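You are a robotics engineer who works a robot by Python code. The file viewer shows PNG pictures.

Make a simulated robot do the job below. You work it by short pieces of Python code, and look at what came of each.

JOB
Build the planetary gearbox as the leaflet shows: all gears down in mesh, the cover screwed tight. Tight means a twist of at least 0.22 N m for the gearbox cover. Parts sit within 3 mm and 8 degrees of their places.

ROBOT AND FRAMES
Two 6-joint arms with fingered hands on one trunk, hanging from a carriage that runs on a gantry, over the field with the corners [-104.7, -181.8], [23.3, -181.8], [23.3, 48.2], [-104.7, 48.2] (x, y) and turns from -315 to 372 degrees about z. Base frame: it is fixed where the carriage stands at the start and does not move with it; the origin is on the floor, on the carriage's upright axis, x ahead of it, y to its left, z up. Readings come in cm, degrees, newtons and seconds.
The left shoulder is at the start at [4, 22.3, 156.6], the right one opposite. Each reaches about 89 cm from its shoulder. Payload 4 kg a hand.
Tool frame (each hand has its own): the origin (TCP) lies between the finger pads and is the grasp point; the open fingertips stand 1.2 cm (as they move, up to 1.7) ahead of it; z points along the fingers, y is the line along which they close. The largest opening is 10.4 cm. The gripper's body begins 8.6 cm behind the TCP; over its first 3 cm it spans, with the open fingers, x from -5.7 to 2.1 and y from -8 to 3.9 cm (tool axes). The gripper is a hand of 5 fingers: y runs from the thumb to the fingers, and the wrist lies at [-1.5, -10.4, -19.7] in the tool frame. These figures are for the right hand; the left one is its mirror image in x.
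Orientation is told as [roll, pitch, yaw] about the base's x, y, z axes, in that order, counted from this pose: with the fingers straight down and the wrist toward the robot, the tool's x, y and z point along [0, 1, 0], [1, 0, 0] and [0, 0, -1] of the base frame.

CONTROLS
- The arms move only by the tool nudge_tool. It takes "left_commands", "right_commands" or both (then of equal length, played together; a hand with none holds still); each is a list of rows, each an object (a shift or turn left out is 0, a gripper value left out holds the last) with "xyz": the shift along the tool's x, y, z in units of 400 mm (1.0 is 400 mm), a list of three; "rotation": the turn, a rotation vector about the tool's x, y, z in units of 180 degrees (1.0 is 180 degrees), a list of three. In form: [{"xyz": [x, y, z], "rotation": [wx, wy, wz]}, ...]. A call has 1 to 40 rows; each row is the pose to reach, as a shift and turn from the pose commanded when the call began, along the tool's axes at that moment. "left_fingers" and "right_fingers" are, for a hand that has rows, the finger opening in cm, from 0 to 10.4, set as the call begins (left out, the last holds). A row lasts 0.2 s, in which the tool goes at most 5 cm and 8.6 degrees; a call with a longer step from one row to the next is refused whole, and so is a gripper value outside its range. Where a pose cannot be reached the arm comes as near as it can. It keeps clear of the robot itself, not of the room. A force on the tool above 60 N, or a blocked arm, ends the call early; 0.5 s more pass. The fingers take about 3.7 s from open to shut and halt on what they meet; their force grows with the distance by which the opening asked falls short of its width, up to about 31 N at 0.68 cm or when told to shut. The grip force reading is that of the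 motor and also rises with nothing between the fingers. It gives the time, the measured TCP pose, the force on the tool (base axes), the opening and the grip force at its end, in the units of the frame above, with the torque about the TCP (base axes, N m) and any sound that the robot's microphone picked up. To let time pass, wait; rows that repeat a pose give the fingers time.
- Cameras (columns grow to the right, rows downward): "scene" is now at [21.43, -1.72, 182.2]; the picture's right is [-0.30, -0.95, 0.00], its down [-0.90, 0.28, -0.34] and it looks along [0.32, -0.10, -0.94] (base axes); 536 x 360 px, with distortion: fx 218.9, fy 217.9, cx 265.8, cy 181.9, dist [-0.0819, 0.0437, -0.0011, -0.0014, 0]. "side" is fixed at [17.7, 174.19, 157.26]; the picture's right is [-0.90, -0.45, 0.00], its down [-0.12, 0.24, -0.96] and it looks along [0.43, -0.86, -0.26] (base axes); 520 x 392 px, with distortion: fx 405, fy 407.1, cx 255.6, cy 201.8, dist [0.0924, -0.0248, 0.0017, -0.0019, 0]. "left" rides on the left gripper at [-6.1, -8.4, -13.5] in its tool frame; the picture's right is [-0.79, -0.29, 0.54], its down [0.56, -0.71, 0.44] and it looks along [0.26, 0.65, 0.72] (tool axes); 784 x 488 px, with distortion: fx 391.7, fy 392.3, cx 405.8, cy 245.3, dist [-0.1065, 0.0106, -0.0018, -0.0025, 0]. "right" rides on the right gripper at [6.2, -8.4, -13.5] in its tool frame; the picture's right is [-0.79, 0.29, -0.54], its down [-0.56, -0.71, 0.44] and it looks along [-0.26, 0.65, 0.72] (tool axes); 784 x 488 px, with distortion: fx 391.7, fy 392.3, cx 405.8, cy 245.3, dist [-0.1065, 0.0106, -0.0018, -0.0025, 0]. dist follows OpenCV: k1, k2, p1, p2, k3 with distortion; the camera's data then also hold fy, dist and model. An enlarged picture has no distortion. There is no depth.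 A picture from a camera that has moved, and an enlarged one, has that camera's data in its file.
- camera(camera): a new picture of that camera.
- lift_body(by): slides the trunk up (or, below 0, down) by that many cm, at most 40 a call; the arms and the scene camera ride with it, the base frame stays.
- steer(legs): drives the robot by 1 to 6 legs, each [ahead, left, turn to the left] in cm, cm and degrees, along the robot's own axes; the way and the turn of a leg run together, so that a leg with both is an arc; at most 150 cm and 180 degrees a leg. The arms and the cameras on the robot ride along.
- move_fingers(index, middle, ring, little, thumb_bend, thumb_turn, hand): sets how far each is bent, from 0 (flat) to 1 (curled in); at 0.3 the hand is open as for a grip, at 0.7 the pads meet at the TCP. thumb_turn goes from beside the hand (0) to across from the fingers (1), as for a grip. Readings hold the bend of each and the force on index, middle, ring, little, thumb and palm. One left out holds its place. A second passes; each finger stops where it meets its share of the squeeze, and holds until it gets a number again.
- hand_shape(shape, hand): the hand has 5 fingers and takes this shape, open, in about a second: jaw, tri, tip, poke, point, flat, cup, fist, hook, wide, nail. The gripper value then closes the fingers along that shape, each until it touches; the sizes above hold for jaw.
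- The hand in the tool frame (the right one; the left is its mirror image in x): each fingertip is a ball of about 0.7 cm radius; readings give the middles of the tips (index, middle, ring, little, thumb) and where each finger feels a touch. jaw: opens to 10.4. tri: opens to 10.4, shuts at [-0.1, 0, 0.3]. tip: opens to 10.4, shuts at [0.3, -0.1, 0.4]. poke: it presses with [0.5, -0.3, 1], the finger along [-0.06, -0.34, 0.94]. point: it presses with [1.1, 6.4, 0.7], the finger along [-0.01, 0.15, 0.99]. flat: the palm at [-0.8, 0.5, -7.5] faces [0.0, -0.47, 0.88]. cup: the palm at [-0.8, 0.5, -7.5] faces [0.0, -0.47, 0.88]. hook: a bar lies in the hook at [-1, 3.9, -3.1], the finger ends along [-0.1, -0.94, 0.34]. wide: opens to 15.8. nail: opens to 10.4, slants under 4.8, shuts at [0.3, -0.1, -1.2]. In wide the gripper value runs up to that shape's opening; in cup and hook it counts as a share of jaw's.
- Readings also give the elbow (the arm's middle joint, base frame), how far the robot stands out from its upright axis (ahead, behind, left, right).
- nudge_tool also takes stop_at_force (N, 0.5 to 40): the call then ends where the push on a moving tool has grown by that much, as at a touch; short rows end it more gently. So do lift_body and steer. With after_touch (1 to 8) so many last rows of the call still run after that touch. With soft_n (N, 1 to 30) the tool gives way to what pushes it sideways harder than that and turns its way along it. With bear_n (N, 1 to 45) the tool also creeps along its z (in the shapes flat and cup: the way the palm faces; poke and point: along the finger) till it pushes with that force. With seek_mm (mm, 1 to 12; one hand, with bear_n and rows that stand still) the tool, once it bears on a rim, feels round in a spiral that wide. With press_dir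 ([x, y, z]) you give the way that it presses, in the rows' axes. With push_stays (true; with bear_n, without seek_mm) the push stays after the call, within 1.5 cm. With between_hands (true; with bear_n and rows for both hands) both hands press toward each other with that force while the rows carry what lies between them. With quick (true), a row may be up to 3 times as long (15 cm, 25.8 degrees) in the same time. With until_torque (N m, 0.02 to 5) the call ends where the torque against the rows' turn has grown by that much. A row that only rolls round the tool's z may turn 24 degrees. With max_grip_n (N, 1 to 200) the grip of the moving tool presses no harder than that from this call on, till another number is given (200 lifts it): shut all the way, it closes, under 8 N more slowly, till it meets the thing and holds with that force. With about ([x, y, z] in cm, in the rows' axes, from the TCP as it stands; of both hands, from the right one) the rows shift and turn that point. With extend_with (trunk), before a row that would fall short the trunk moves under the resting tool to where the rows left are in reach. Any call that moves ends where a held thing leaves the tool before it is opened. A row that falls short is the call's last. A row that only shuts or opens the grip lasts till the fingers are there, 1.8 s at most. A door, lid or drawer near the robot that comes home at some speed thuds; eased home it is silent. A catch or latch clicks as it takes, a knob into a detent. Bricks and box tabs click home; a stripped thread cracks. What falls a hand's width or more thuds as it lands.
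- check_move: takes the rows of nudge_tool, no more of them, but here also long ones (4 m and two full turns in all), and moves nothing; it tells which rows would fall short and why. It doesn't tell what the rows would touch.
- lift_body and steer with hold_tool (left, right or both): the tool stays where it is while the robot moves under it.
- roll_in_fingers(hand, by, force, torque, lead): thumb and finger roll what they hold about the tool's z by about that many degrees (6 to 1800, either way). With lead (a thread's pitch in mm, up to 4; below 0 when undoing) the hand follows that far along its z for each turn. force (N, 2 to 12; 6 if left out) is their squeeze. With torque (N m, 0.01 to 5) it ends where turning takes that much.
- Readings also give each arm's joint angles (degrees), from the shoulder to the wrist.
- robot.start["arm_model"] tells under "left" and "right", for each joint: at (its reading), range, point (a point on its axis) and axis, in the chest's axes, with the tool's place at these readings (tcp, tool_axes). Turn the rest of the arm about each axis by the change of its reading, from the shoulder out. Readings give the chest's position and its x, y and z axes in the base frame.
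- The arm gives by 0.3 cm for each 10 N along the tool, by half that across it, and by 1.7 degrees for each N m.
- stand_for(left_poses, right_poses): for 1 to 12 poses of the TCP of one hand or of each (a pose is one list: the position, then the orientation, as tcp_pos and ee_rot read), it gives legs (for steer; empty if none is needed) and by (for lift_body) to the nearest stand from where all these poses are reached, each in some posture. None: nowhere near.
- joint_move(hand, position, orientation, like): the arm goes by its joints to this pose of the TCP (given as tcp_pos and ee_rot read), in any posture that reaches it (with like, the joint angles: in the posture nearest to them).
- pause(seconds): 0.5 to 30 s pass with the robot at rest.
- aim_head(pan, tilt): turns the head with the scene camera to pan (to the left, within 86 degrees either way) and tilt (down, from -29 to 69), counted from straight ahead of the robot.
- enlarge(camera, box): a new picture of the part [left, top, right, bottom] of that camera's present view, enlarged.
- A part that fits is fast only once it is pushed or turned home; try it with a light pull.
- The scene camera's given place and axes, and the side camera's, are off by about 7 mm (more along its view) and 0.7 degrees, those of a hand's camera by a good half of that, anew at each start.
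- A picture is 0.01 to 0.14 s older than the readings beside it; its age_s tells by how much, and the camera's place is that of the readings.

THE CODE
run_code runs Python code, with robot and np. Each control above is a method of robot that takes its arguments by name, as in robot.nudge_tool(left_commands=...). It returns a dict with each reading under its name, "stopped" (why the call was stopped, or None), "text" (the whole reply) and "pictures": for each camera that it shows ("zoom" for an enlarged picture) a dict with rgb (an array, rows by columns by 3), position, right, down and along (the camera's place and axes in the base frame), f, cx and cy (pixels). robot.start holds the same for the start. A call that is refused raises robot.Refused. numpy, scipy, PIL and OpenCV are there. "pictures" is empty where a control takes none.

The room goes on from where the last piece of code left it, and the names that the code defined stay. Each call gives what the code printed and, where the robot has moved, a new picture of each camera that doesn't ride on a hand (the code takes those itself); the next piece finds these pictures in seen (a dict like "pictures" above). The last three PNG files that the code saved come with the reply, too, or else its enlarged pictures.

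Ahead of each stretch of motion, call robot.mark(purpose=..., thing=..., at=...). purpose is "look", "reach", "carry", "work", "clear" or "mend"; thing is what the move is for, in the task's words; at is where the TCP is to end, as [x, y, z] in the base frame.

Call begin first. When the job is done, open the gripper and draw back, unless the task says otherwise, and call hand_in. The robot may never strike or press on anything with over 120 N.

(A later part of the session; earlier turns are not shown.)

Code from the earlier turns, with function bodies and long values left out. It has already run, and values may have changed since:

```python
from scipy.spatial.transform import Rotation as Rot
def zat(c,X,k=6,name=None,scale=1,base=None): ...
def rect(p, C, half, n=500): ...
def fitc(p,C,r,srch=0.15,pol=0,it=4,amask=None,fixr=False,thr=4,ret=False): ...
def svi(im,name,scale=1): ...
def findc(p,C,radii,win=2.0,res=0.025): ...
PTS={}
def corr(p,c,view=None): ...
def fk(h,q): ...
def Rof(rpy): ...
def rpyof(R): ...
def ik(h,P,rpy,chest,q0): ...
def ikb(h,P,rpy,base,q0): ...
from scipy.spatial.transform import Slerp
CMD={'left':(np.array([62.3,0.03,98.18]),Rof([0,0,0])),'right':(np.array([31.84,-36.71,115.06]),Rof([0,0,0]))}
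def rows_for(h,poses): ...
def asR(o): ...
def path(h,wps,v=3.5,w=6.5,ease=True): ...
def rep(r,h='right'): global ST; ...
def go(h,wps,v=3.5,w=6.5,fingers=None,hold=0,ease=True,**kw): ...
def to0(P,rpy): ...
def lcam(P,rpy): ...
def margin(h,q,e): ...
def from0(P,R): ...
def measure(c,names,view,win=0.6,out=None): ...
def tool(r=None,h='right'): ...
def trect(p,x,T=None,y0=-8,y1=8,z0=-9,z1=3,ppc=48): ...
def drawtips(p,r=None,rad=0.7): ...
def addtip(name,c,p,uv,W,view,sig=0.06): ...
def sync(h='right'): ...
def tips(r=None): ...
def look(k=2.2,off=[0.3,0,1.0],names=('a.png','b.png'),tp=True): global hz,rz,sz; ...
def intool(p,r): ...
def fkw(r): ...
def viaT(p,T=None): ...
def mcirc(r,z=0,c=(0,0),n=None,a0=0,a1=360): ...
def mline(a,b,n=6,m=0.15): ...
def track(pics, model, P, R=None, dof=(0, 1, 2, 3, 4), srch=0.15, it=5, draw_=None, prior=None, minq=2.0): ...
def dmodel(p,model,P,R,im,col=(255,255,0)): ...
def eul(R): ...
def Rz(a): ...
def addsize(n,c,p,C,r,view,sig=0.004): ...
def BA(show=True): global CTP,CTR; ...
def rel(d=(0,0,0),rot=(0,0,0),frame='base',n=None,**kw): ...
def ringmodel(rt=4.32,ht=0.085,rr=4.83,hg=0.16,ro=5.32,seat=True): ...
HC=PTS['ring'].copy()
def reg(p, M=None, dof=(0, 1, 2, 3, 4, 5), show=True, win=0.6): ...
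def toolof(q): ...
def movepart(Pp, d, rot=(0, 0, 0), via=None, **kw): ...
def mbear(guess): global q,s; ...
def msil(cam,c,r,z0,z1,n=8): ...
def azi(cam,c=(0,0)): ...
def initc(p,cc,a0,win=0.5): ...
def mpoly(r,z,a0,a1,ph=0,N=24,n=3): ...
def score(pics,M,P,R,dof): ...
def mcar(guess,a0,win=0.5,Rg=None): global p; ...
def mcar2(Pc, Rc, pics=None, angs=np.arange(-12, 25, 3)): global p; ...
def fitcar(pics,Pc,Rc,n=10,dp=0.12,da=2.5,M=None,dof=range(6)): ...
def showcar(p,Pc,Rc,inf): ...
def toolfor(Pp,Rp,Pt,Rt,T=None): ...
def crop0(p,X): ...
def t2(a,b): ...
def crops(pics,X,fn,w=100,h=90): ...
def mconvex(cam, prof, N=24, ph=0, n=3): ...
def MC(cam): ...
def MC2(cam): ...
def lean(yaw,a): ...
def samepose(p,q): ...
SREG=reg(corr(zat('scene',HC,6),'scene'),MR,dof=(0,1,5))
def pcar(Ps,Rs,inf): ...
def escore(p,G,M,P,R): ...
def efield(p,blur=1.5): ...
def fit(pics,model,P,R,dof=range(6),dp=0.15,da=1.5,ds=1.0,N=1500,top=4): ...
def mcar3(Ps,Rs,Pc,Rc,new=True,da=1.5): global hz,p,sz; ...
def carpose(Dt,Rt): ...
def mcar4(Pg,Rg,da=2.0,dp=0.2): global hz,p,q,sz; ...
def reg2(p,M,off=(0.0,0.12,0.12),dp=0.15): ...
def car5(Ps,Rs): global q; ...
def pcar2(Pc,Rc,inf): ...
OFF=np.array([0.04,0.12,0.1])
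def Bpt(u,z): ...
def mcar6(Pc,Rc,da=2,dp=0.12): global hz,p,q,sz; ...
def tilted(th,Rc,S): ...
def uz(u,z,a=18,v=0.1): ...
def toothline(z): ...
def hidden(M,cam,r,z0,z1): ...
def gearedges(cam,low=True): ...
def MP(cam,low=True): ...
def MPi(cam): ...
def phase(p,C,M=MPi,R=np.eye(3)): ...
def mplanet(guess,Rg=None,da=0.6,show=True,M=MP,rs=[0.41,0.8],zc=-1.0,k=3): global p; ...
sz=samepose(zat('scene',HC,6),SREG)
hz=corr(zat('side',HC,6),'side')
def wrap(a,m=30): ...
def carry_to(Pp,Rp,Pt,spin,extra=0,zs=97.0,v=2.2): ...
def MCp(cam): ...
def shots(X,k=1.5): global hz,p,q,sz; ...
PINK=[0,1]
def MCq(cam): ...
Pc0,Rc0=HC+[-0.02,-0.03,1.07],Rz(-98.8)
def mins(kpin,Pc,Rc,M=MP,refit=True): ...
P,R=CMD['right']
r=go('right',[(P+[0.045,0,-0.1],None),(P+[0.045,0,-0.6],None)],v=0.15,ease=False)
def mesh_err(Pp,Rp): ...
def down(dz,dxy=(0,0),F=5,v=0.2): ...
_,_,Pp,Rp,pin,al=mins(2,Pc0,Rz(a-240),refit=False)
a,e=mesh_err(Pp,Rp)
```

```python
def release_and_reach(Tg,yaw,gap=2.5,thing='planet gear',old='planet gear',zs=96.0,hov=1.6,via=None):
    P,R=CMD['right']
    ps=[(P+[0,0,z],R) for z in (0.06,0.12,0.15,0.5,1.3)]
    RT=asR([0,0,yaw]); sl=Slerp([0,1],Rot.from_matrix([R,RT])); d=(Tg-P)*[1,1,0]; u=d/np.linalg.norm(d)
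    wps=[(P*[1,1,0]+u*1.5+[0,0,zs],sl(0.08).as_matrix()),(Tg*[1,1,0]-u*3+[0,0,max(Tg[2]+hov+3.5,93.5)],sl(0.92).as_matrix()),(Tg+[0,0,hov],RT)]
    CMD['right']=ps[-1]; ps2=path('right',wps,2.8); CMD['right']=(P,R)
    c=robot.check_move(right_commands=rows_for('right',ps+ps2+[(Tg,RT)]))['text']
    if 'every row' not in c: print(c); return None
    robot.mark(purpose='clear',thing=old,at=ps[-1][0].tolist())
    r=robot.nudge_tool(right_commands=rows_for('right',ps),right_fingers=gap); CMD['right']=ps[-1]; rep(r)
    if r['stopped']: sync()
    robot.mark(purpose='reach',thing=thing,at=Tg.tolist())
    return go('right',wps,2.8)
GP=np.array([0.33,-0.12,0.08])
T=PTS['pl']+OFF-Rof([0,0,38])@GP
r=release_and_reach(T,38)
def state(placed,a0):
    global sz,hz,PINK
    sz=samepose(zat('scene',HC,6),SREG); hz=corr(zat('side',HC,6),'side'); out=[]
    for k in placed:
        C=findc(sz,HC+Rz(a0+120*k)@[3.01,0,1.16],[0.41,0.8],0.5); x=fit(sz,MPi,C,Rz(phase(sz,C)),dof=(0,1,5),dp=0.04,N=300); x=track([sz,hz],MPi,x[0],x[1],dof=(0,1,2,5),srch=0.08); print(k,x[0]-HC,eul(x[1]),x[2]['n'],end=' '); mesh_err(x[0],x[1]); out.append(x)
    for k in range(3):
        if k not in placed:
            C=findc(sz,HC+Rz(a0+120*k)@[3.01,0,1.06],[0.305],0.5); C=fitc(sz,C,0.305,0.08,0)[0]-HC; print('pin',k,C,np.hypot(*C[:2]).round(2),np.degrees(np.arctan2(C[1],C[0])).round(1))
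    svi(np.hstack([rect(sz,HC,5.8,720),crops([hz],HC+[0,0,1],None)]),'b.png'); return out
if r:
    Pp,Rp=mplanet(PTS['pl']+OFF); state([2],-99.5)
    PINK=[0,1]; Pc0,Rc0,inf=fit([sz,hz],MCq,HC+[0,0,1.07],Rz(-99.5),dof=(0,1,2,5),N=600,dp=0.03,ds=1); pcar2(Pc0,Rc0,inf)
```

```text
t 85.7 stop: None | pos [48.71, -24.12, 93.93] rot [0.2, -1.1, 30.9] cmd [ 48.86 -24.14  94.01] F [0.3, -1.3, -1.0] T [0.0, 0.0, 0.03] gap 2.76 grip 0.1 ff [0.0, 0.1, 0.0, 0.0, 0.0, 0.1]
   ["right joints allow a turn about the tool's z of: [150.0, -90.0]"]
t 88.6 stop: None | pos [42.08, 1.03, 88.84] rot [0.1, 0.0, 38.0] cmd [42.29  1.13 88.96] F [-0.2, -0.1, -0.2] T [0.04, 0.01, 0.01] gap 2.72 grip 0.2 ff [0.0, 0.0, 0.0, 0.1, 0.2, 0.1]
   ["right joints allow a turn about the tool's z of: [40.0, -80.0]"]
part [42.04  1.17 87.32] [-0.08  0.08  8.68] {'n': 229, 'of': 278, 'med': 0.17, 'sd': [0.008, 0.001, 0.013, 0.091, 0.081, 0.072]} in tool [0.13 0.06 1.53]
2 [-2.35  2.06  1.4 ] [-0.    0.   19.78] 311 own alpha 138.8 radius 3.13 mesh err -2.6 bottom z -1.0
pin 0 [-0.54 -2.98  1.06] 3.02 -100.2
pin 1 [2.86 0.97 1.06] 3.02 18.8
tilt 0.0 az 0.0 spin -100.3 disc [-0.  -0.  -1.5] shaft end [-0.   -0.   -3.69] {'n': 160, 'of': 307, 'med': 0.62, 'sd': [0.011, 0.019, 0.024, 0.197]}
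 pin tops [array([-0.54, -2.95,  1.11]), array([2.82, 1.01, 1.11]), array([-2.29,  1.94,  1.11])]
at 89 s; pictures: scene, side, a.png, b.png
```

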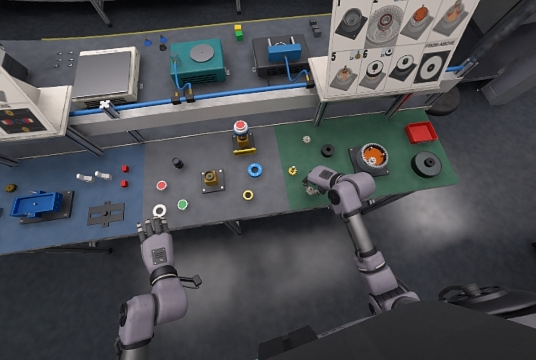

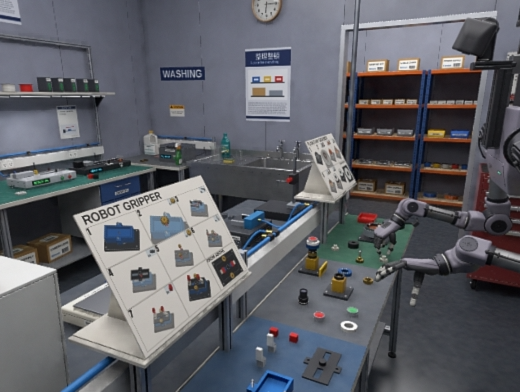

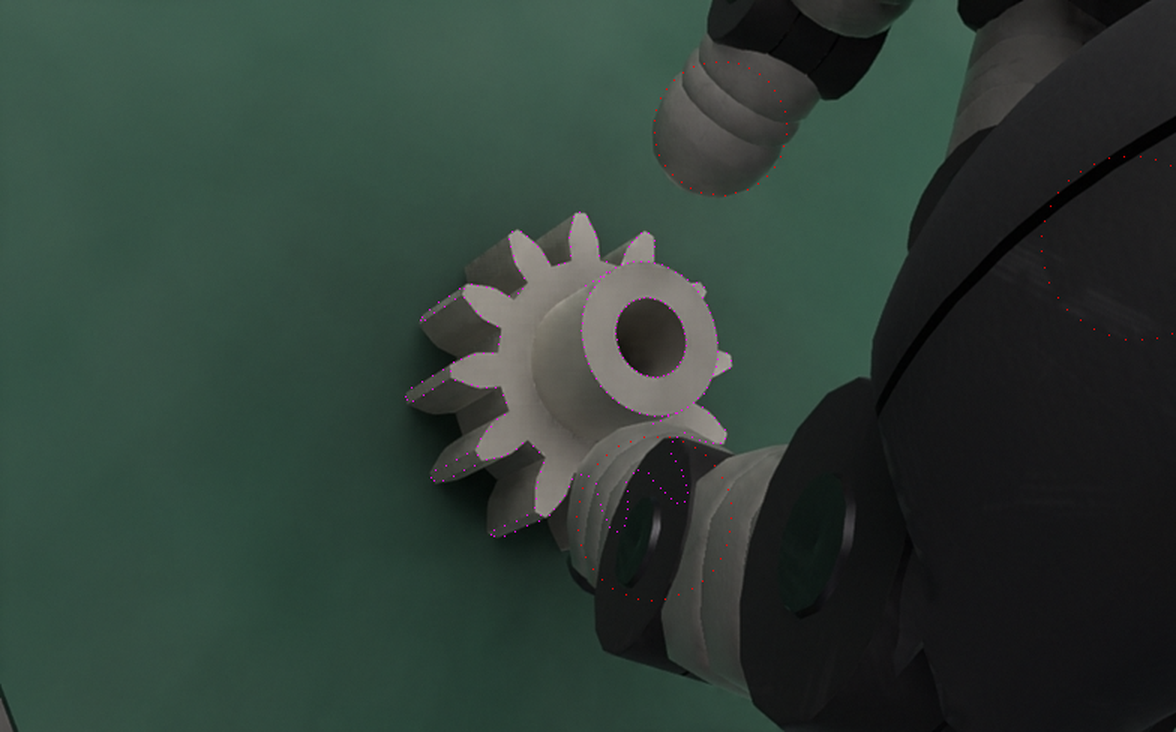

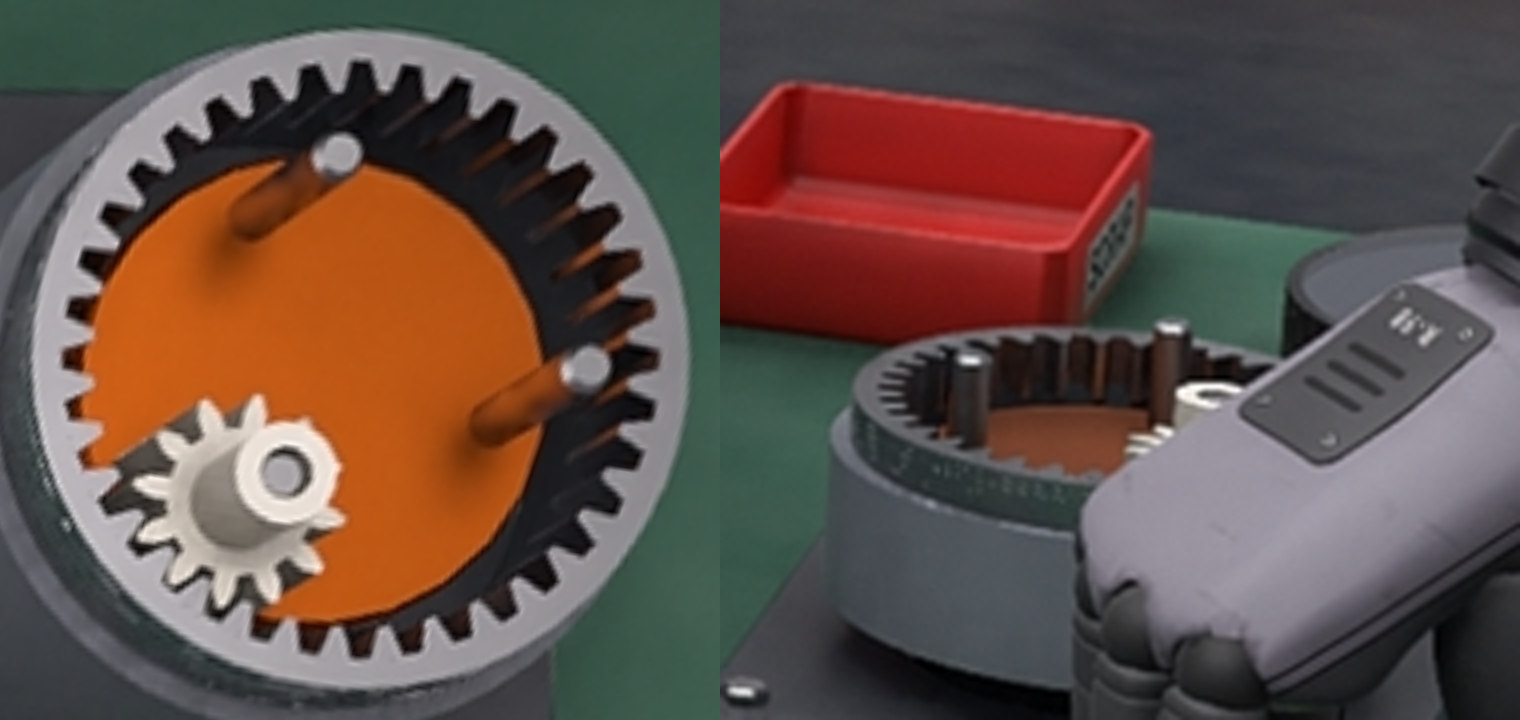

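```python
def grasp_small(Pp,Rp,GP,force=4.5,**kw):
    for i in range(4):
        P,R=tool(); d=R.T@(Pp-P)-GP
        if i>0 and abs(d[0])<0.09 and abs(d[1])<0.14 and -0.07<d[2]<0.06: break
        r=rel(d*([1,1,1] if i==0 else [0.85,0.85,1]),frame='tool',v=0.5)
        Pp,Rp=mplanet(Pp,Rp,**kw)
    else: print('not centred'); return Pp,Rp,False
    r=rel(fingers=0,max_grip_n=force); print(r['right_fingertips'],r.get('right_touch'),r.get('right_mean force'))
    Pp,Rp=mplanet(Pp,None,1.5,**kw); return Pp,Rp,True
Pp,Rp,ok=grasp_small(Pp,Rp,GP)
```

```text
t 89.5 stop: None | pos [42.38, 1.16, 87.38] rot [0.1, 0.0, 38.0] cmd [42.55  1.09 87.52] F [-0.8, 0.1, 0.0] T [0.04, -0.01, 0.0] gap 2.72 grip 0.1 ff [0.1, 0.0, 0.0, 0.0, 0.0, 0.1]
   ["right joints allow a turn about the tool's z of: [50.0, -80.0]"]
part [41.94  1.26 87.22] [-0.07  0.12  8.67] {'n': 232, 'of': 277, 'med': 0.16, 'sd': [0.007, 0.001, 0.011, 0.083, 0.078, 0.067]} in tool [ 0.35 -0.29  0.16]
t 90.0 stop: None | pos [42.41, 1.05, 87.35] rot [0.1, 0.0, 38.0] cmd [42.43  1.01 87.44] F [0.7, -0.5, 0.0] T [0.0, 0.0, 0.01] gap 2.72 grip 0.1 ff [0.0, 0.0, 0.0, 0.1, 0.0, 0.0]
   ["right joints allow a turn about the tool's z of: [50.0, -80.0]"]
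part [42.06  1.26 87.26] [-0.1   0.18  8.67] {'n': 234, 'of': 272, 'med': 0.17, 'sd': [0.007, 0.001, 0.011, 0.084, 0.082, 0.067]} in tool [ 0.38 -0.14  0.09]
t 91.3 stop: None | pos [42.41, 1.07, 87.37] rot [0.1, 0.0, 38.0] cmd [42.43  1.01 87.44] F [0.4, 0.5, 0.0] T [0.01, -0.02, -0.03] gap 1.69 grip 3.4 ff [2.8, 0.0, 0.0, 0.0, 2.5, 0.0]
   ["right joints allow a turn about the tool's z of: [50.0, -80.0]"]
[[0.74, 1.23, 0.34], [-0.99, -0.47, -5.07], [-2.66, -0.72, -5.9], [-4.17, -1.02, -6.5], [0.07, -1.34, 0.19]] [[0.7, 0.92, 0.57], None, None, None, [0.08, -1.3, 0.64]] [0.03, 0.09, 0.12]
part [42.14  1.45 87.33] [-1.01  2.01 10.32] {'n': 222, 'of': 266, 'med': 0.18, 'sd': [0.008, 0.001, 0.011, 0.112, 0.088, 0.093]} in tool [0.47 0.02 0.04]
at 91 s; pictures: scene, side, a.png
```

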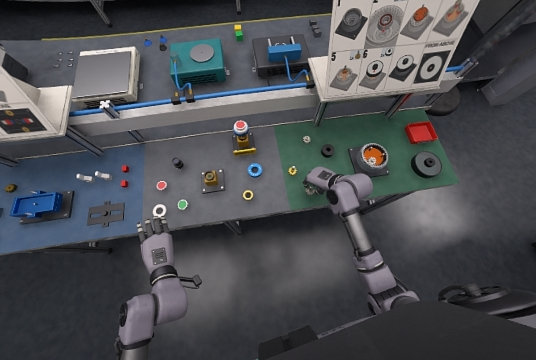

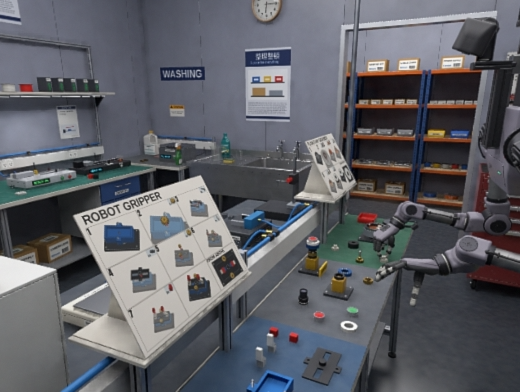

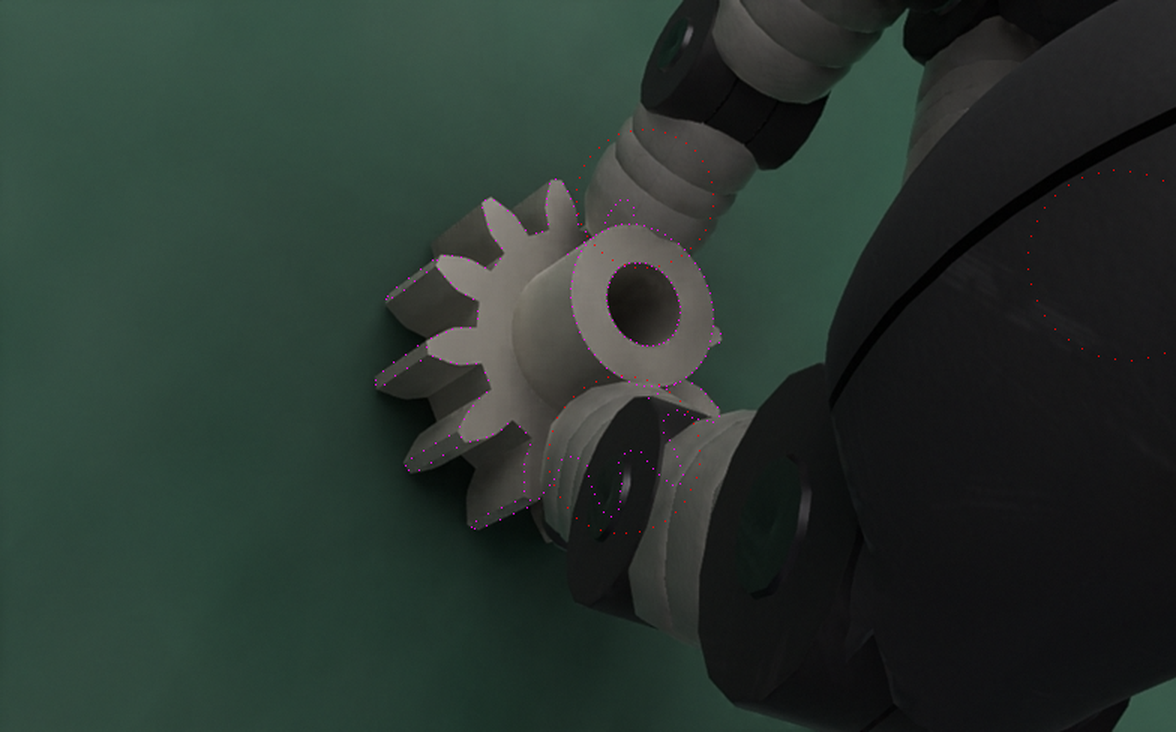

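```python
Pc0,Rc0=HC+[0,0,1.07],Rz(-100.7); al=19.3; PIN=HC+Rz(al)@[3.01,0,1.07]
robot.mark(purpose='carry',thing='planet gear',at=(PIN+[0.2,-0.3,0.25]).tolist())
r=rel([0,0,1.0],v=0.5); print(r['right_fingertips'],r.get('right_touch'))
Pp,Rp=mplanet(Pp+[0,0,1],None,2.5)
P,R=tool()
if np.degrees(np.arccos(Rp[2,2]))<6 and (R.T@(Pp-P))[2]<0.25:
    r=carry_to(Pp,Rp,PIN+[0,0,2.4+0.55],-2*al,v=2.6)
    PINK=[0]; _,_,Pp,Rp,pin,al=mins(1,Pc0,Rc0,refit=False)
```

```text
t 92.1 stop: None | pos [42.48, 1.14, 88.44] rot [0.1, 0.0, 38.0] cmd [42.43  1.01 88.44] F [-0.1, 0.3, 0.7] T [-0.02, -0.01, -0.01] gap 1.32 grip 3.3 ff [2.1, 0.0, 0.0, 0.1, 2.3, 0.0]
   ["right joints allow a turn about the tool's z of: [40.0, -80.0]"]
[[0.69, 1.31, 0.43], [-1.01, -0.37, -5.44], [-2.72, -0.63, -6.08], [-4.16, -0.83, -6.69], [-0.03, -1.41, 0.27]] [[0.71, 0.68, 0.35], None, None, None, [0.21, -0.94, 0.5]]
part [42.25  1.53 88.34] [-0.67  3.48 11.64] {'n': 209, 'of': 255, 'med': 0.17, 'sd': [0.008, 0.001, 0.012, 0.111, 0.101, 0.097]} in tool [0.45 0.05 0.1 ]
t 95.2 stop: None | pos [54.03, -25.14, 95.64] rot [-1.7, -3.2, 47.9] cmd [ 53.98 -25.06  95.66] F [0.7, -0.6, 0.3] T [0.0, 0.0, 0.02] gap 1.0 grip 3.1 ff [2.6, 0.0, 0.1, 0.1, 2.6, 0.0]
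   ["right joints allow a turn about the tool's z of: [190.0, -70.0]"]
  ring [ 0.1  -0.    0.05] [ 0.05 -0.11  0.08] {'n': 303, 'of': 371, 'med': 0.35, 'sd': [0.004, 0.003, 0.011, 0.131, 0.131, 0.042]}
hand only: bottom-pin [-0.    0.02  0.53] [-0.45 -0.09 22.29] {'n': 199, 'of': 259, 'med': 0.21, 'sd': [0.009, 0.003, 0.013, 0.13, 0.107, 0.129]} in tool [0.45 0.05 0.15]
all: bottom-pin [0.01 0.02 0.52] [-0.45 -0.17 22.25] 523 top [2.84 1.04 3.99] alpha 19.3 phase err 0.9
at 95 s; pictures: scene, side, a.png, c.png
```

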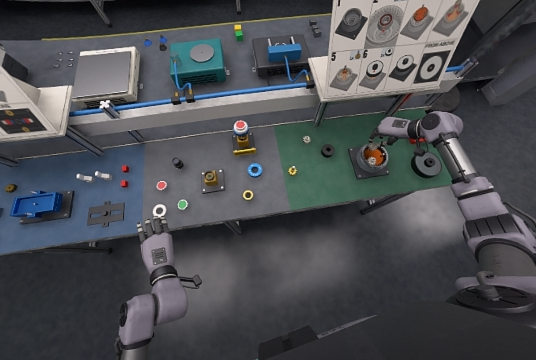

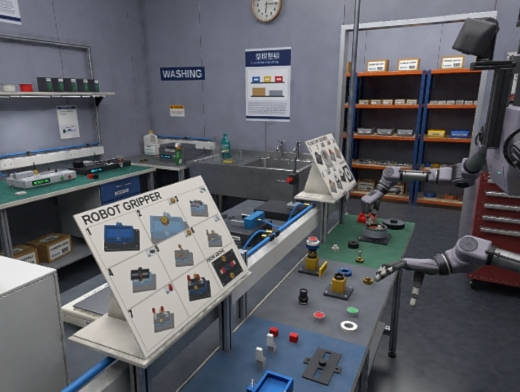

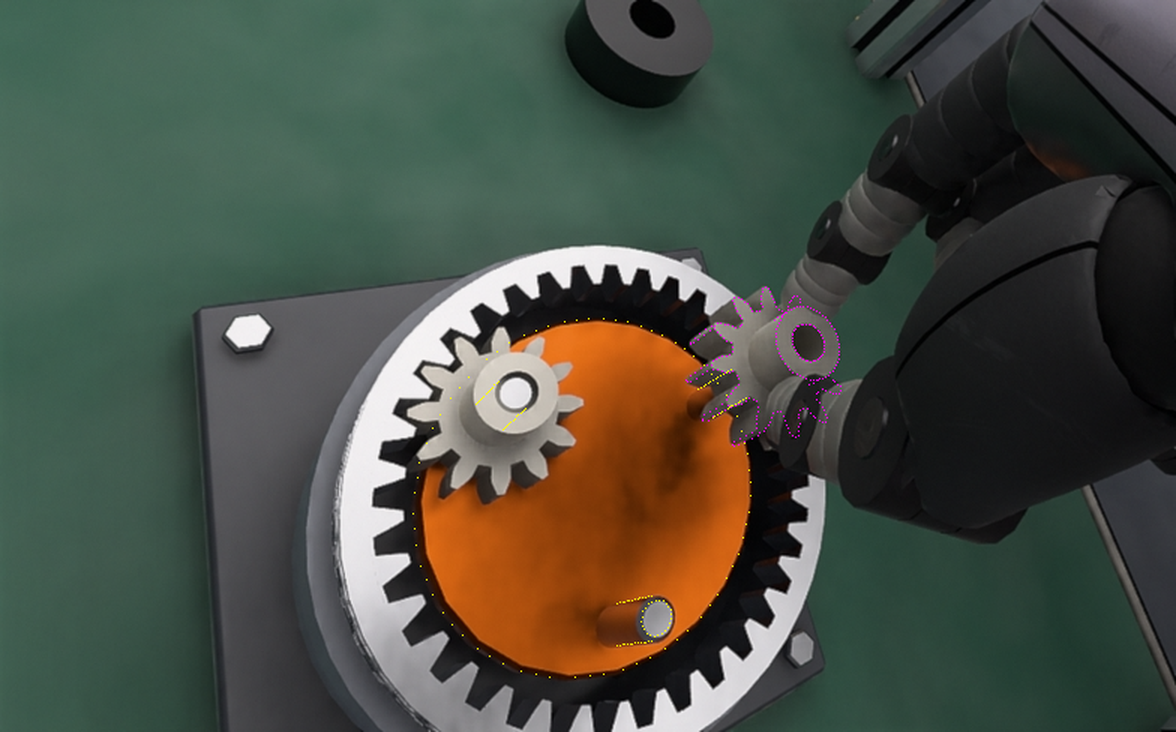

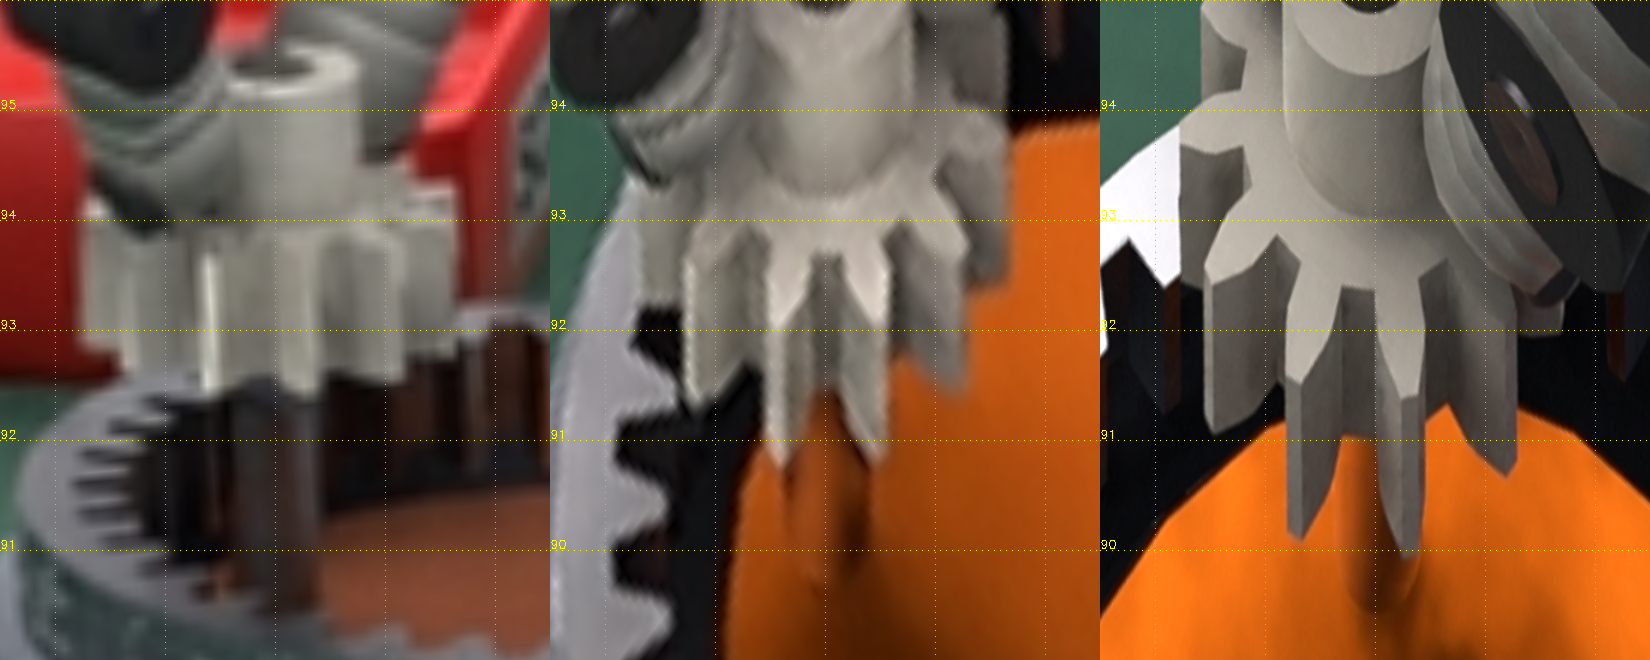

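```python
def insert_planet(k,Pp,Rp,pin,Pc0,Rc0):
    for i in range(4):
        B=Pp+Rp@[0,0,-2.4]; e=B-pin; t=eul(Rp); al=np.degrees(np.arctan2(*(pin-HC)[[1,0]])); ph=wrap(t[2]+2*al)
        if e[2]<0.25 and np.hypot(*e[:2])<0.065: break
        g=1 if i==0 else 0.8
        movepart(B,[-e[0]*g,-e[1]*g,min(0,0.14-e[2])],[-t[0],-t[1],-ph] if i==0 else [0,0,0])
        _,_,Pp,Rp,pin,al=mins(k,Pc0,Rc0,refit=False)
    else: print('not aligned'); return Pp,Rp,False
    P,R=CMD['right']; c=-e*[0.5,0.5,0]
    r=go('right',[(P+c+[0,0,-0.1],None),(P+c+[0,0,-e[2]-0.4],None)],v=0.15,ease=False)
    _,_,Pp,Rp,pin,al=mins(k,Pc0,Rc0,refit=False); a,ph=mesh_err(Pp,Rp)
    if Pp[2]-2.4-pin[2]>-0.25 or np.degrees(np.arccos(Rp[2,2]))>5: print('not entered'); return Pp,Rp,False
    n=Rp[:,2]*2.0
    movepart(Pp,[-n[0]*0.6,-n[1]*0.6,HC[2]+0.15-(Pp[2]-2.4)],[0,0,-ph],v=0.25)
    _,_,Pp,Rp,pin,al=mins(k,Pc0,Rz(a-120*k),refit=False); a,ph=mesh_err(Pp,Rp)
    if abs(ph)>2.5: print('phase'); return Pp,Rp,False
    n=Rp[:,2]*1.0; down(Pp[2]-2.4-HC[2]+1.36,(-n[0],-n[1]))
    _,_,Pp,Rp,pin,al=mins(k,Pc0,Rz(a-120*k),refit=False); a,ph=mesh_err(Pp,Rp)
    return Pp,Rp,Pp[2]-HC[2]<1.25
Rc0=Rz(-101.0); pin=Pc0+Rc0@Rz(120)@[3.01,0,0]
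Pp,Rp,ok=insert_planet(1,Pp,Rp,pin,Pc0,Rc0); print(ok)
```

```text
t 95.8 stop: None | pos [54.05, -25.13, 95.24] rot [-1.1, -3.4, 47.9] cmd [ 53.98 -25.12  95.27] F [-0.6, 0.6, -0.8] T [0.0, -0.04, -0.02] gap 1.0 grip 3.6 ff [2.6, 0.1, 0.0, 0.0, 2.6, 0.0]
   ["right joints allow a turn about the tool's z of: [230.0, -60.0]"]
  ring [ 0.07 -0.01 -0.06] [-0.07  0.03  0.21] {'n': 283, 'of': 363, 'med': 0.37, 'sd': [0.004, 0.003, 0.011, 0.131, 0.139, 0.039]}
hand only: bottom-pin [0.02 0.07 0.25] [ 0.15  0.15 22.14] {'n': 203, 'of': 258, 'med': 0.18, 'sd': [0.01, 0.003, 0.014, 0.129, 0.113, 0.126]} in tool [0.45 0.05 0.15]
all: bottom-pin [0.04 0.08 0.23] [ 0.23  0.22 22.24] 527 top [2.89 1.05 3.7 ] alpha 19.0 phase err 0.2
t 96.2 stop: None | pos [53.95, -25.13, 95.09] rot [-1.0, -3.4, 48.0] cmd [ 53.95 -25.18  95.18] F [-1.0, -0.1, -0.4] T [-0.01, 0.0, 0.0] gap 1.0 grip 3.0 ff [2.7, 0.0, 0.1, 0.0, 2.6, 0.1]
   ["right joints allow a turn about the tool's z of: [220.0, -60.0]"]
  ring [0.02 0.07 0.01] [ 0.03 -0.15  0.27] {'n': 302, 'of': 372, 'med': 0.38, 'sd': [0.004, 0.003, 0.011, 0.129, 0.128, 0.042]}
hand only: bottom-pin [-0.02 -0.02  0.02] [ 0.09  0.4  22.16] {'n': 207, 'of': 256, 'med': 0.15, 'sd': [0.009, 0.003, 0.012, 0.115, 0.1, 0.109]} in tool [0.46 0.05 0.15]
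all: bottom-pin [-0.02 -0.02  0.01] [ 0.14  0.39 22.17] 547 top [2.84 0.96 3.48] alpha 19.0 phase err 0.2
t 97.3 stop: None | pos [53.92, -25.16, 94.62] rot [-1.0, -3.4, 47.9] cmd [ 53.96 -25.17  94.77] F [0.8, 0.3, -0.4] T [0.0, 0.01, 0.0] gap 1.0 grip 3.1 ff [2.5, 0.0, 0.1, 0.1, 2.7, 0.1]
   ["right joints allow a turn about the tool's z of: [220.0, -60.0]"]
  ring [ 0.05  0.04 -0.01] [0.07 0.02 0.24] {'n': 289, 'of': 350, 'med': 0.36, 'sd': [0.004, 0.003, 0.01, 0.135, 0.133, 0.043]}
hand only: bottom-pin [-0.04 -0.03 -0.42] [-0.27 -1.27 21.81] {'n': 208, 'of': 258, 'med': 0.17, 'sd': [0.009, 0.003, 0.012, 0.105, 0.091, 0.106]} in tool [0.47 0.04 0.15]
all: bottom-pin [-0.02 -0.02 -0.45] [-0.21 -1.36 21.86] 557 top [2.77 0.97 3.02] alpha 19.0 phase err -0.1
own alpha 18.8 radius 2.98 mesh err -0.5 bottom z 0.62
t 98.1 stop: None | pos [53.97, -25.16, 94.24] rot [-1.0, -3.4, 48.0] cmd [ 53.99 -25.17  94.3 ] F [0.6, 0.0, 0.1] T [-0.02, -0.01, 0.01] gap 1.0 grip 2.7 ff [2.5, 0.1, 0.1, 0.0, 2.8, 0.0]
   ["right joints allow a turn about the tool's z of: [220.0, -60.0]"]
  ring [0.01 0.   0.07] [0.17 0.02 0.24] {'n': 295, 'of': 354, 'med': 0.35, 'sd': [0.003, 0.003, 0.009, 0.11, 0.116, 0.045]}
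hand only: bottom-pin [-0.02  0.03 -0.88] [-0.02  0.6  22.2 ] {'n': 207, 'of': 257, 'med': 0.18, 'sd': [0.008, 0.003, 0.012, 0.11, 0.099, 0.107]} in tool [0.46 0.04 0.14]
all: bottom-pin [-0.01  0.03 -0.89] [-0.    0.59 22.21] 530 top [2.87 1.01 2.58] alpha 18.8 phase err -0.1
own alpha 19.5 radius 3.02 mesh err 1.1 bottom z 0.18
t 99.9 stop: None | pos [53.96, -25.1, 92.74] rot [-1.1, -3.5, 47.8] cmd [ 53.98 -25.17  92.76] F [-0.4, -0.2, 3.0] T [-0.02, 0.04, 0.02] gap 1.01 grip 3.6 ff [3.7, 0.0, 0.0, 0.1, 3.1, 0.1]
   ["right joints allow a turn about the tool's z of: [210.0, -50.0]"]
  ring [ 0.    0.17 -0.02] [ 0.12 -0.07  0.05] {'n': 292, 'of': 342, 'med': 0.31, 'sd': [0.003, 0.003, 0.008, 0.097, 0.09, 0.039]}
hand only: bottom-pin [-0.01 -0.06 -2.28] [-0.04 -0.08 20.22] {'n': 208, 'of': 261, 'med': 0.18, 'sd': [0.008, 0.002, 0.011, 0.109, 0.105, 0.112]} in tool [0.5  0.06 0.13]
all: bottom-pin [ 0.   -0.06 -2.29] [-0.01 -0.11 20.24] 552 top [2.83 0.95 1.17] alpha 19.5 phase err -0.8
own alpha 18.4 radius 2.99 mesh err -2.9 bottom z -1.23
True
at 100 s; pictures: scene, side, a.png, c.png
```

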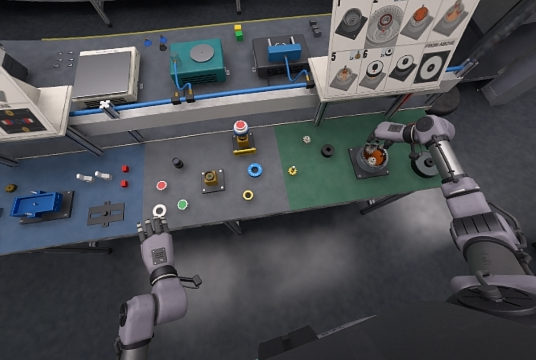

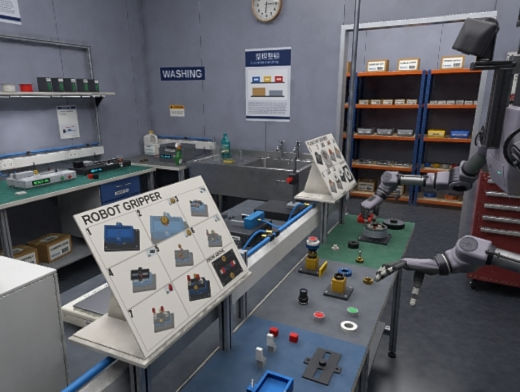

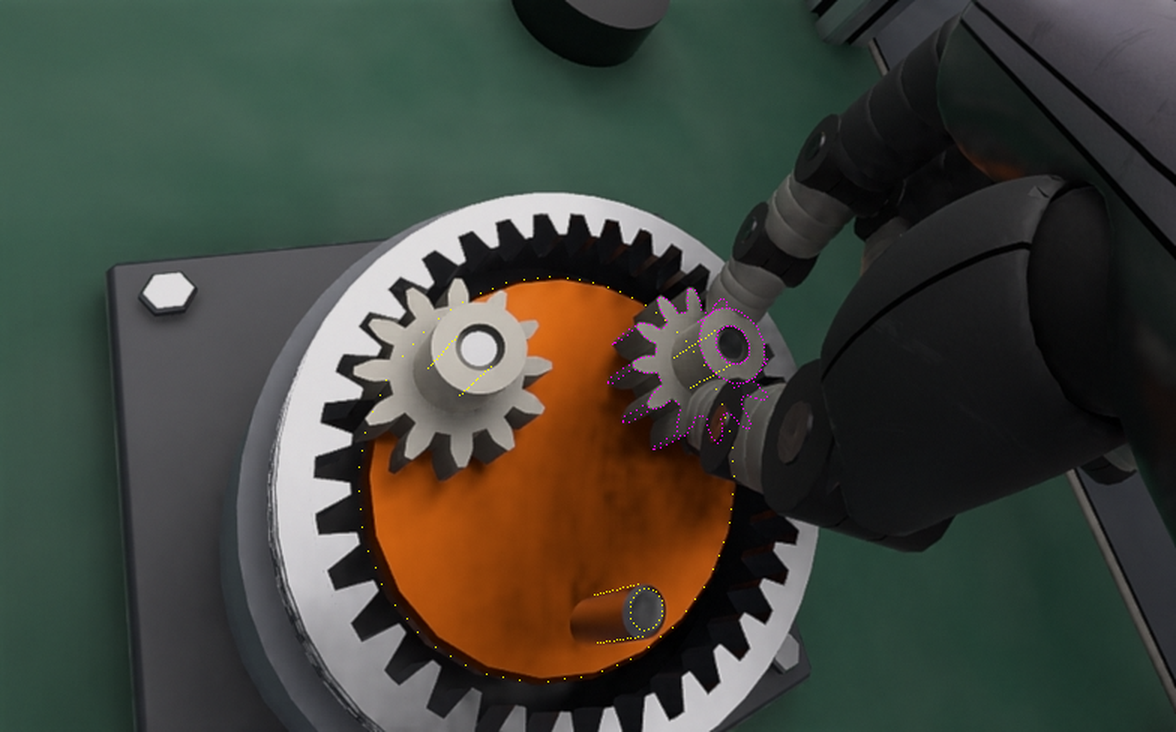

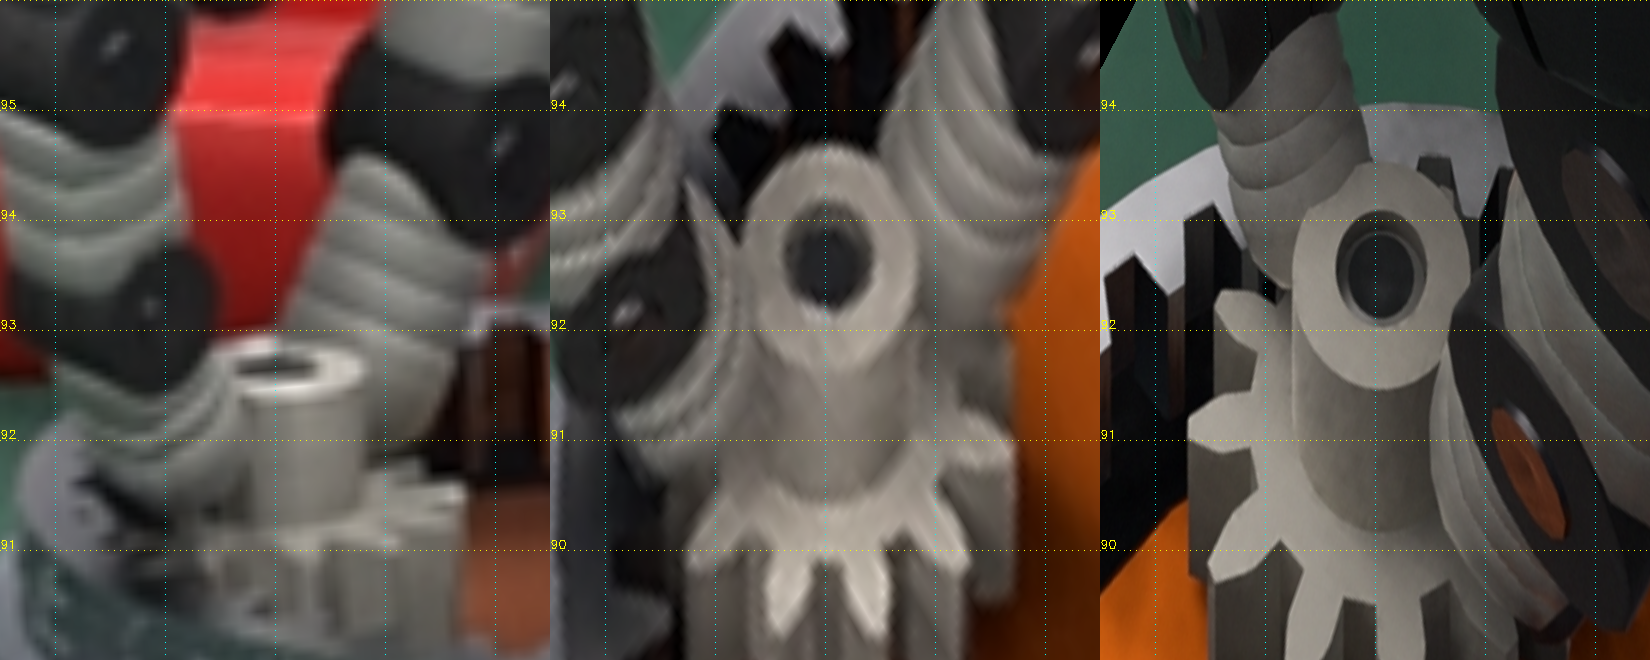

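```python
GP=np.array([0.33,-0.12,0.10])
T=PTS['pf']+OFF-Rof([0,0,20])@GP
r=release_and_reach(T,20,zs=95.0)
if r:
    Pp,Rp=mplanet(PTS['pf']+OFF); state([1,2],-101)
    PINK=[0]
```

```text
t 102.4 stop: None | pos [53.97, -25.13, 93.97] rot [-1.1, -3.3, 48.4] cmd [ 53.98 -25.17  94.06] F [1.3, 0.1, 0.1] T [0.01, -0.02, 0.03] gap 2.49 grip 0.0 ff [0.0, 0.0, 0.0, 0.1, 0.0, 0.0]
   ["right joints allow a turn about the tool's z of: [220.0, -60.0]"]
t 105.0 stop: None | pos [64.64, -2.53, 89.04] rot [0.2, -0.2, 20.2] cmd [64.71 -2.47 88.98] F [0.6, -0.7, -0.4] T [-0.02, -0.04, -0.02] gap 2.49 grip 0.0 ff [0.0, 0.0, 0.1, 0.1, 0.0, 0.1]
   ["right joints allow a turn about the tool's z of: [110.0, -50.0]"]
part [64.38 -2.54 87.28] [ 0.04 -0.06  9.56] {'n': 227, 'of': 286, 'med': 0.2, 'sd': [0.007, 0.003, 0.013, 0.088, 0.085, 0.069]} in tool [ 0.08 -0.26  1.76]
1 [2.85 0.91 1.14] [-0.    0.   20.08] 398 own alpha 17.7 radius 2.99 mesh err -4.5 bottom z -1.26
2 [-2.26  1.9   1.17] [-0.    0.   19.48] 396 own alpha 139.9 radius 2.96 mesh err -0.7 bottom z -1.23
pin 0 [-0.54 -3.    1.06] 3.05 -100.3
at 105 s; pictures: scene, side, a.png, b.png
```

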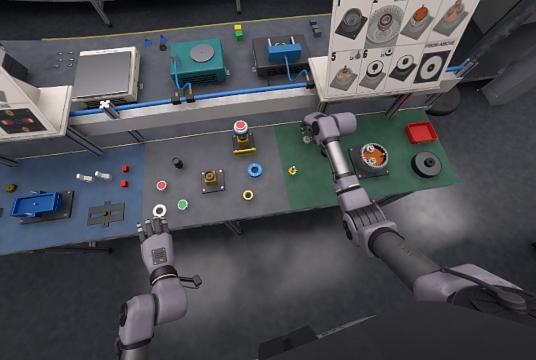

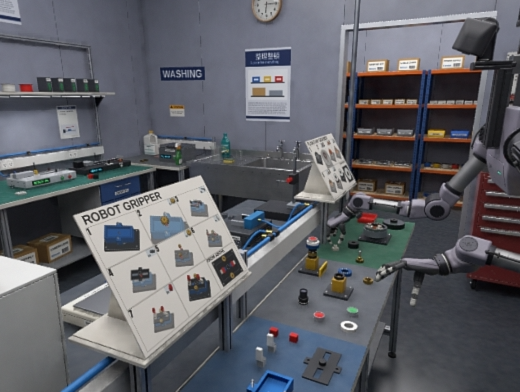

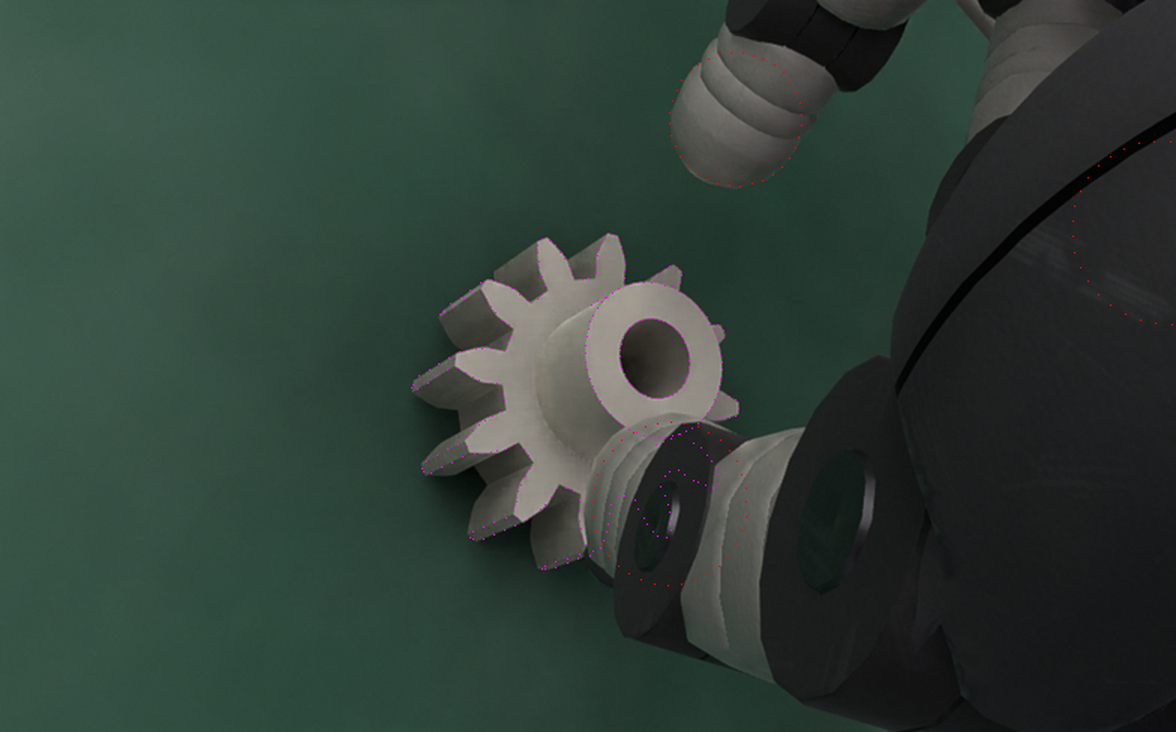

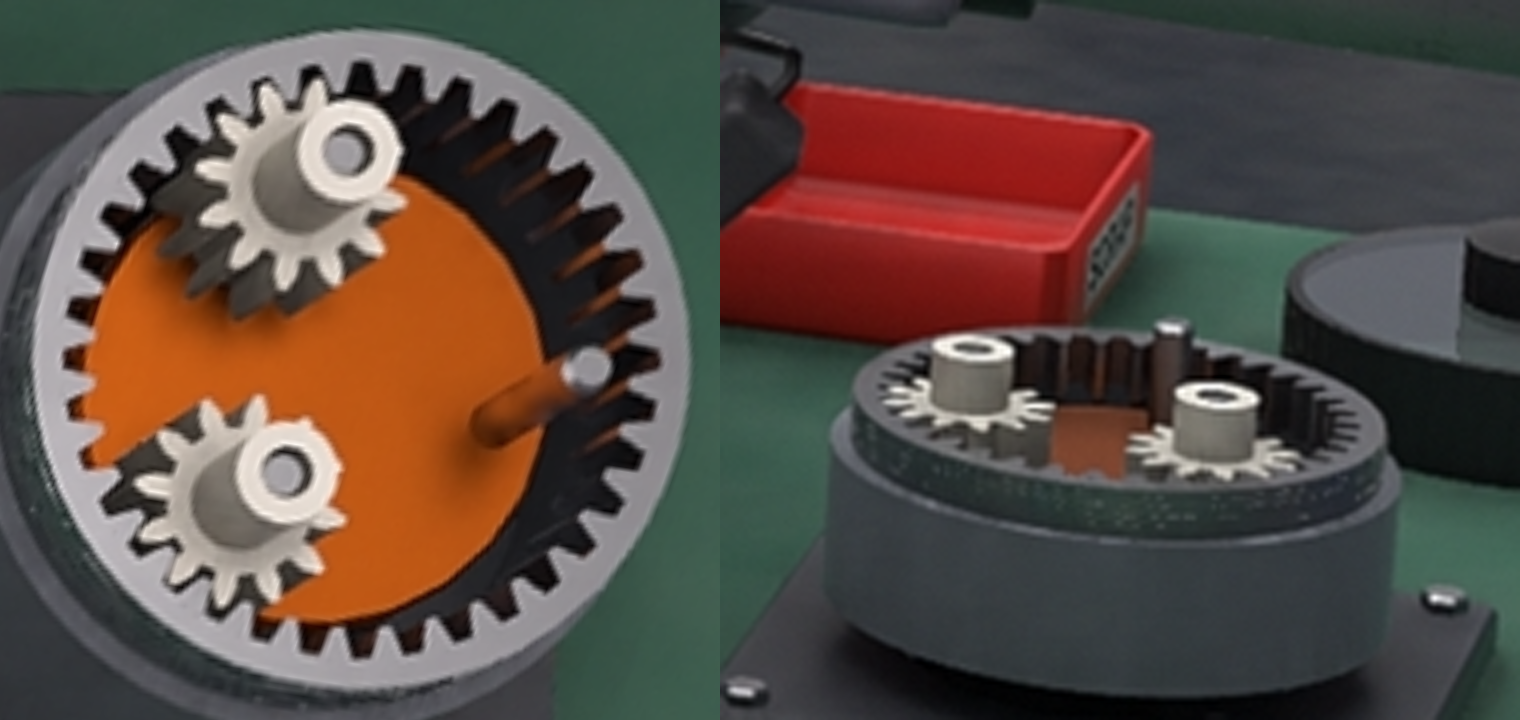

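```python
import inspect
print(Pp, rpyof(Rp) if False else Rp, CMD['right'])
```

```text
[64.38 -2.54 87.28] [[ 0.99 -0.17 -0.  ]
 [ 0.17  0.99 -0.  ]
 [ 0.    0.    1.  ]] (array([64.71, -2.47, 88.98]), array([[-0.34,  0.94, -0.  ],
       [ 0.94,  0.34,  0.  ],
       [ 0.  , -0.  , -1.  ]]))
at 105 s; pictures: none, as the robot has not moved
```

```python
robot.mark(purpose='reach',thing='planet gear',at=(Pp+[0.2,0,0.1]).tolist())
Pp,Rp,ok=grasp_small(Pp,Rp,GP); print(ok)
```

```text
t 106.0 stop: None | pos [64.69, -2.64, 87.24] rot [0.2, -0.2, 20.2] cmd [64.66 -2.76 87.33] F [-0.3, -0.6, -0.1] T [-0.01, -0.01, 0.0] gap 2.49 grip 0.1 ff [0.1, 0.0, 0.0, 0.1, 0.0, 0.0]
   ["right joints allow a turn about the tool's z of: [100.0, -50.0]"]
part [64.48 -2.33 87.22] [-0.06 -0.07  9.53] {'n': 237, 'of': 283, 'med': 0.18, 'sd': [0.008, 0.003, 0.012, 0.087, 0.083, 0.073]} in tool [ 0.36 -0.09  0.02]
t 106.3 stop: None | pos [64.69, -2.61, 87.25] rot [0.2, -0.2, 20.2] cmd [64.68 -2.72 87.4 ] F [0.2, -0.3, 0.6] T [-0.03, 0.0, 0.01] gap 2.49 grip 0.1 ff [0.0, 0.1, 0.0, 0.0, 0.1, 0.0]
   ["right joints allow a turn about the tool's z of: [100.0, -50.0]"]
part [64.46 -2.34 87.22] [-0.03 -0.05  9.55] {'n': 240, 'of': 280, 'med': 0.19, 'sd': [0.007, 0.003, 0.012, 0.09, 0.085, 0.079]} in tool [ 0.33 -0.12  0.03]
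t 106.7 stop: None | pos [64.58, -2.55, 87.44] rot [0.2, -0.2, 20.2] cmd [64.68 -2.72 87.47] F [0.4, 0.4, -0.4] T [-0.03, 0.0, -0.02] gap 2.49 grip 0.0 ff [0.0, 0.0, 0.1, 0.1, 0.0, 0.0]
   ["right joints allow a turn about the tool's z of: [100.0, -50.0]"]
part [64.35 -2.3  87.3 ] [-0.05 -0.02  9.54] {'n': 230, 'of': 279, 'med': 0.2, 'sd': [0.007, 0.003, 0.012, 0.092, 0.082, 0.076]} in tool [ 0.31 -0.13  0.14]
t 108.0 stop: None | pos [64.58, -2.59, 87.44] rot [0.2, -0.2, 20.2] cmd [64.68 -2.72 87.47] F [0.9, 0.0, 0.2] T [0.0, -0.01, 0.01] gap 1.11 grip 4.5 ff [4.4, 0.0, 0.0, 0.0, 4.2, 0.0]
   ["right joints allow a turn about the tool's z of: [100.0, -50.0]"]
[[0.71, 1.29, 0.36], [-0.99, -0.39, -5.08], [-2.65, -0.77, -5.91], [-4.17, -1.02, -6.51], [-0.14, -1.37, 0.23]] [[0.68, 0.82, 0.45], None, None, None, [0.01, -0.71, 0.41]] [0.03, 0.03, 0.09]
part [64.59 -2.28 87.31] [-0.58  0.37 19.42] {'n': 197, 'of': 247, 'med': 0.19, 'sd': [0.008, 0.002, 0.012, 0.092, 0.101, 0.079]} in tool [0.29 0.12 0.13]
True
at 108 s; pictures: scene, side, a.png
```

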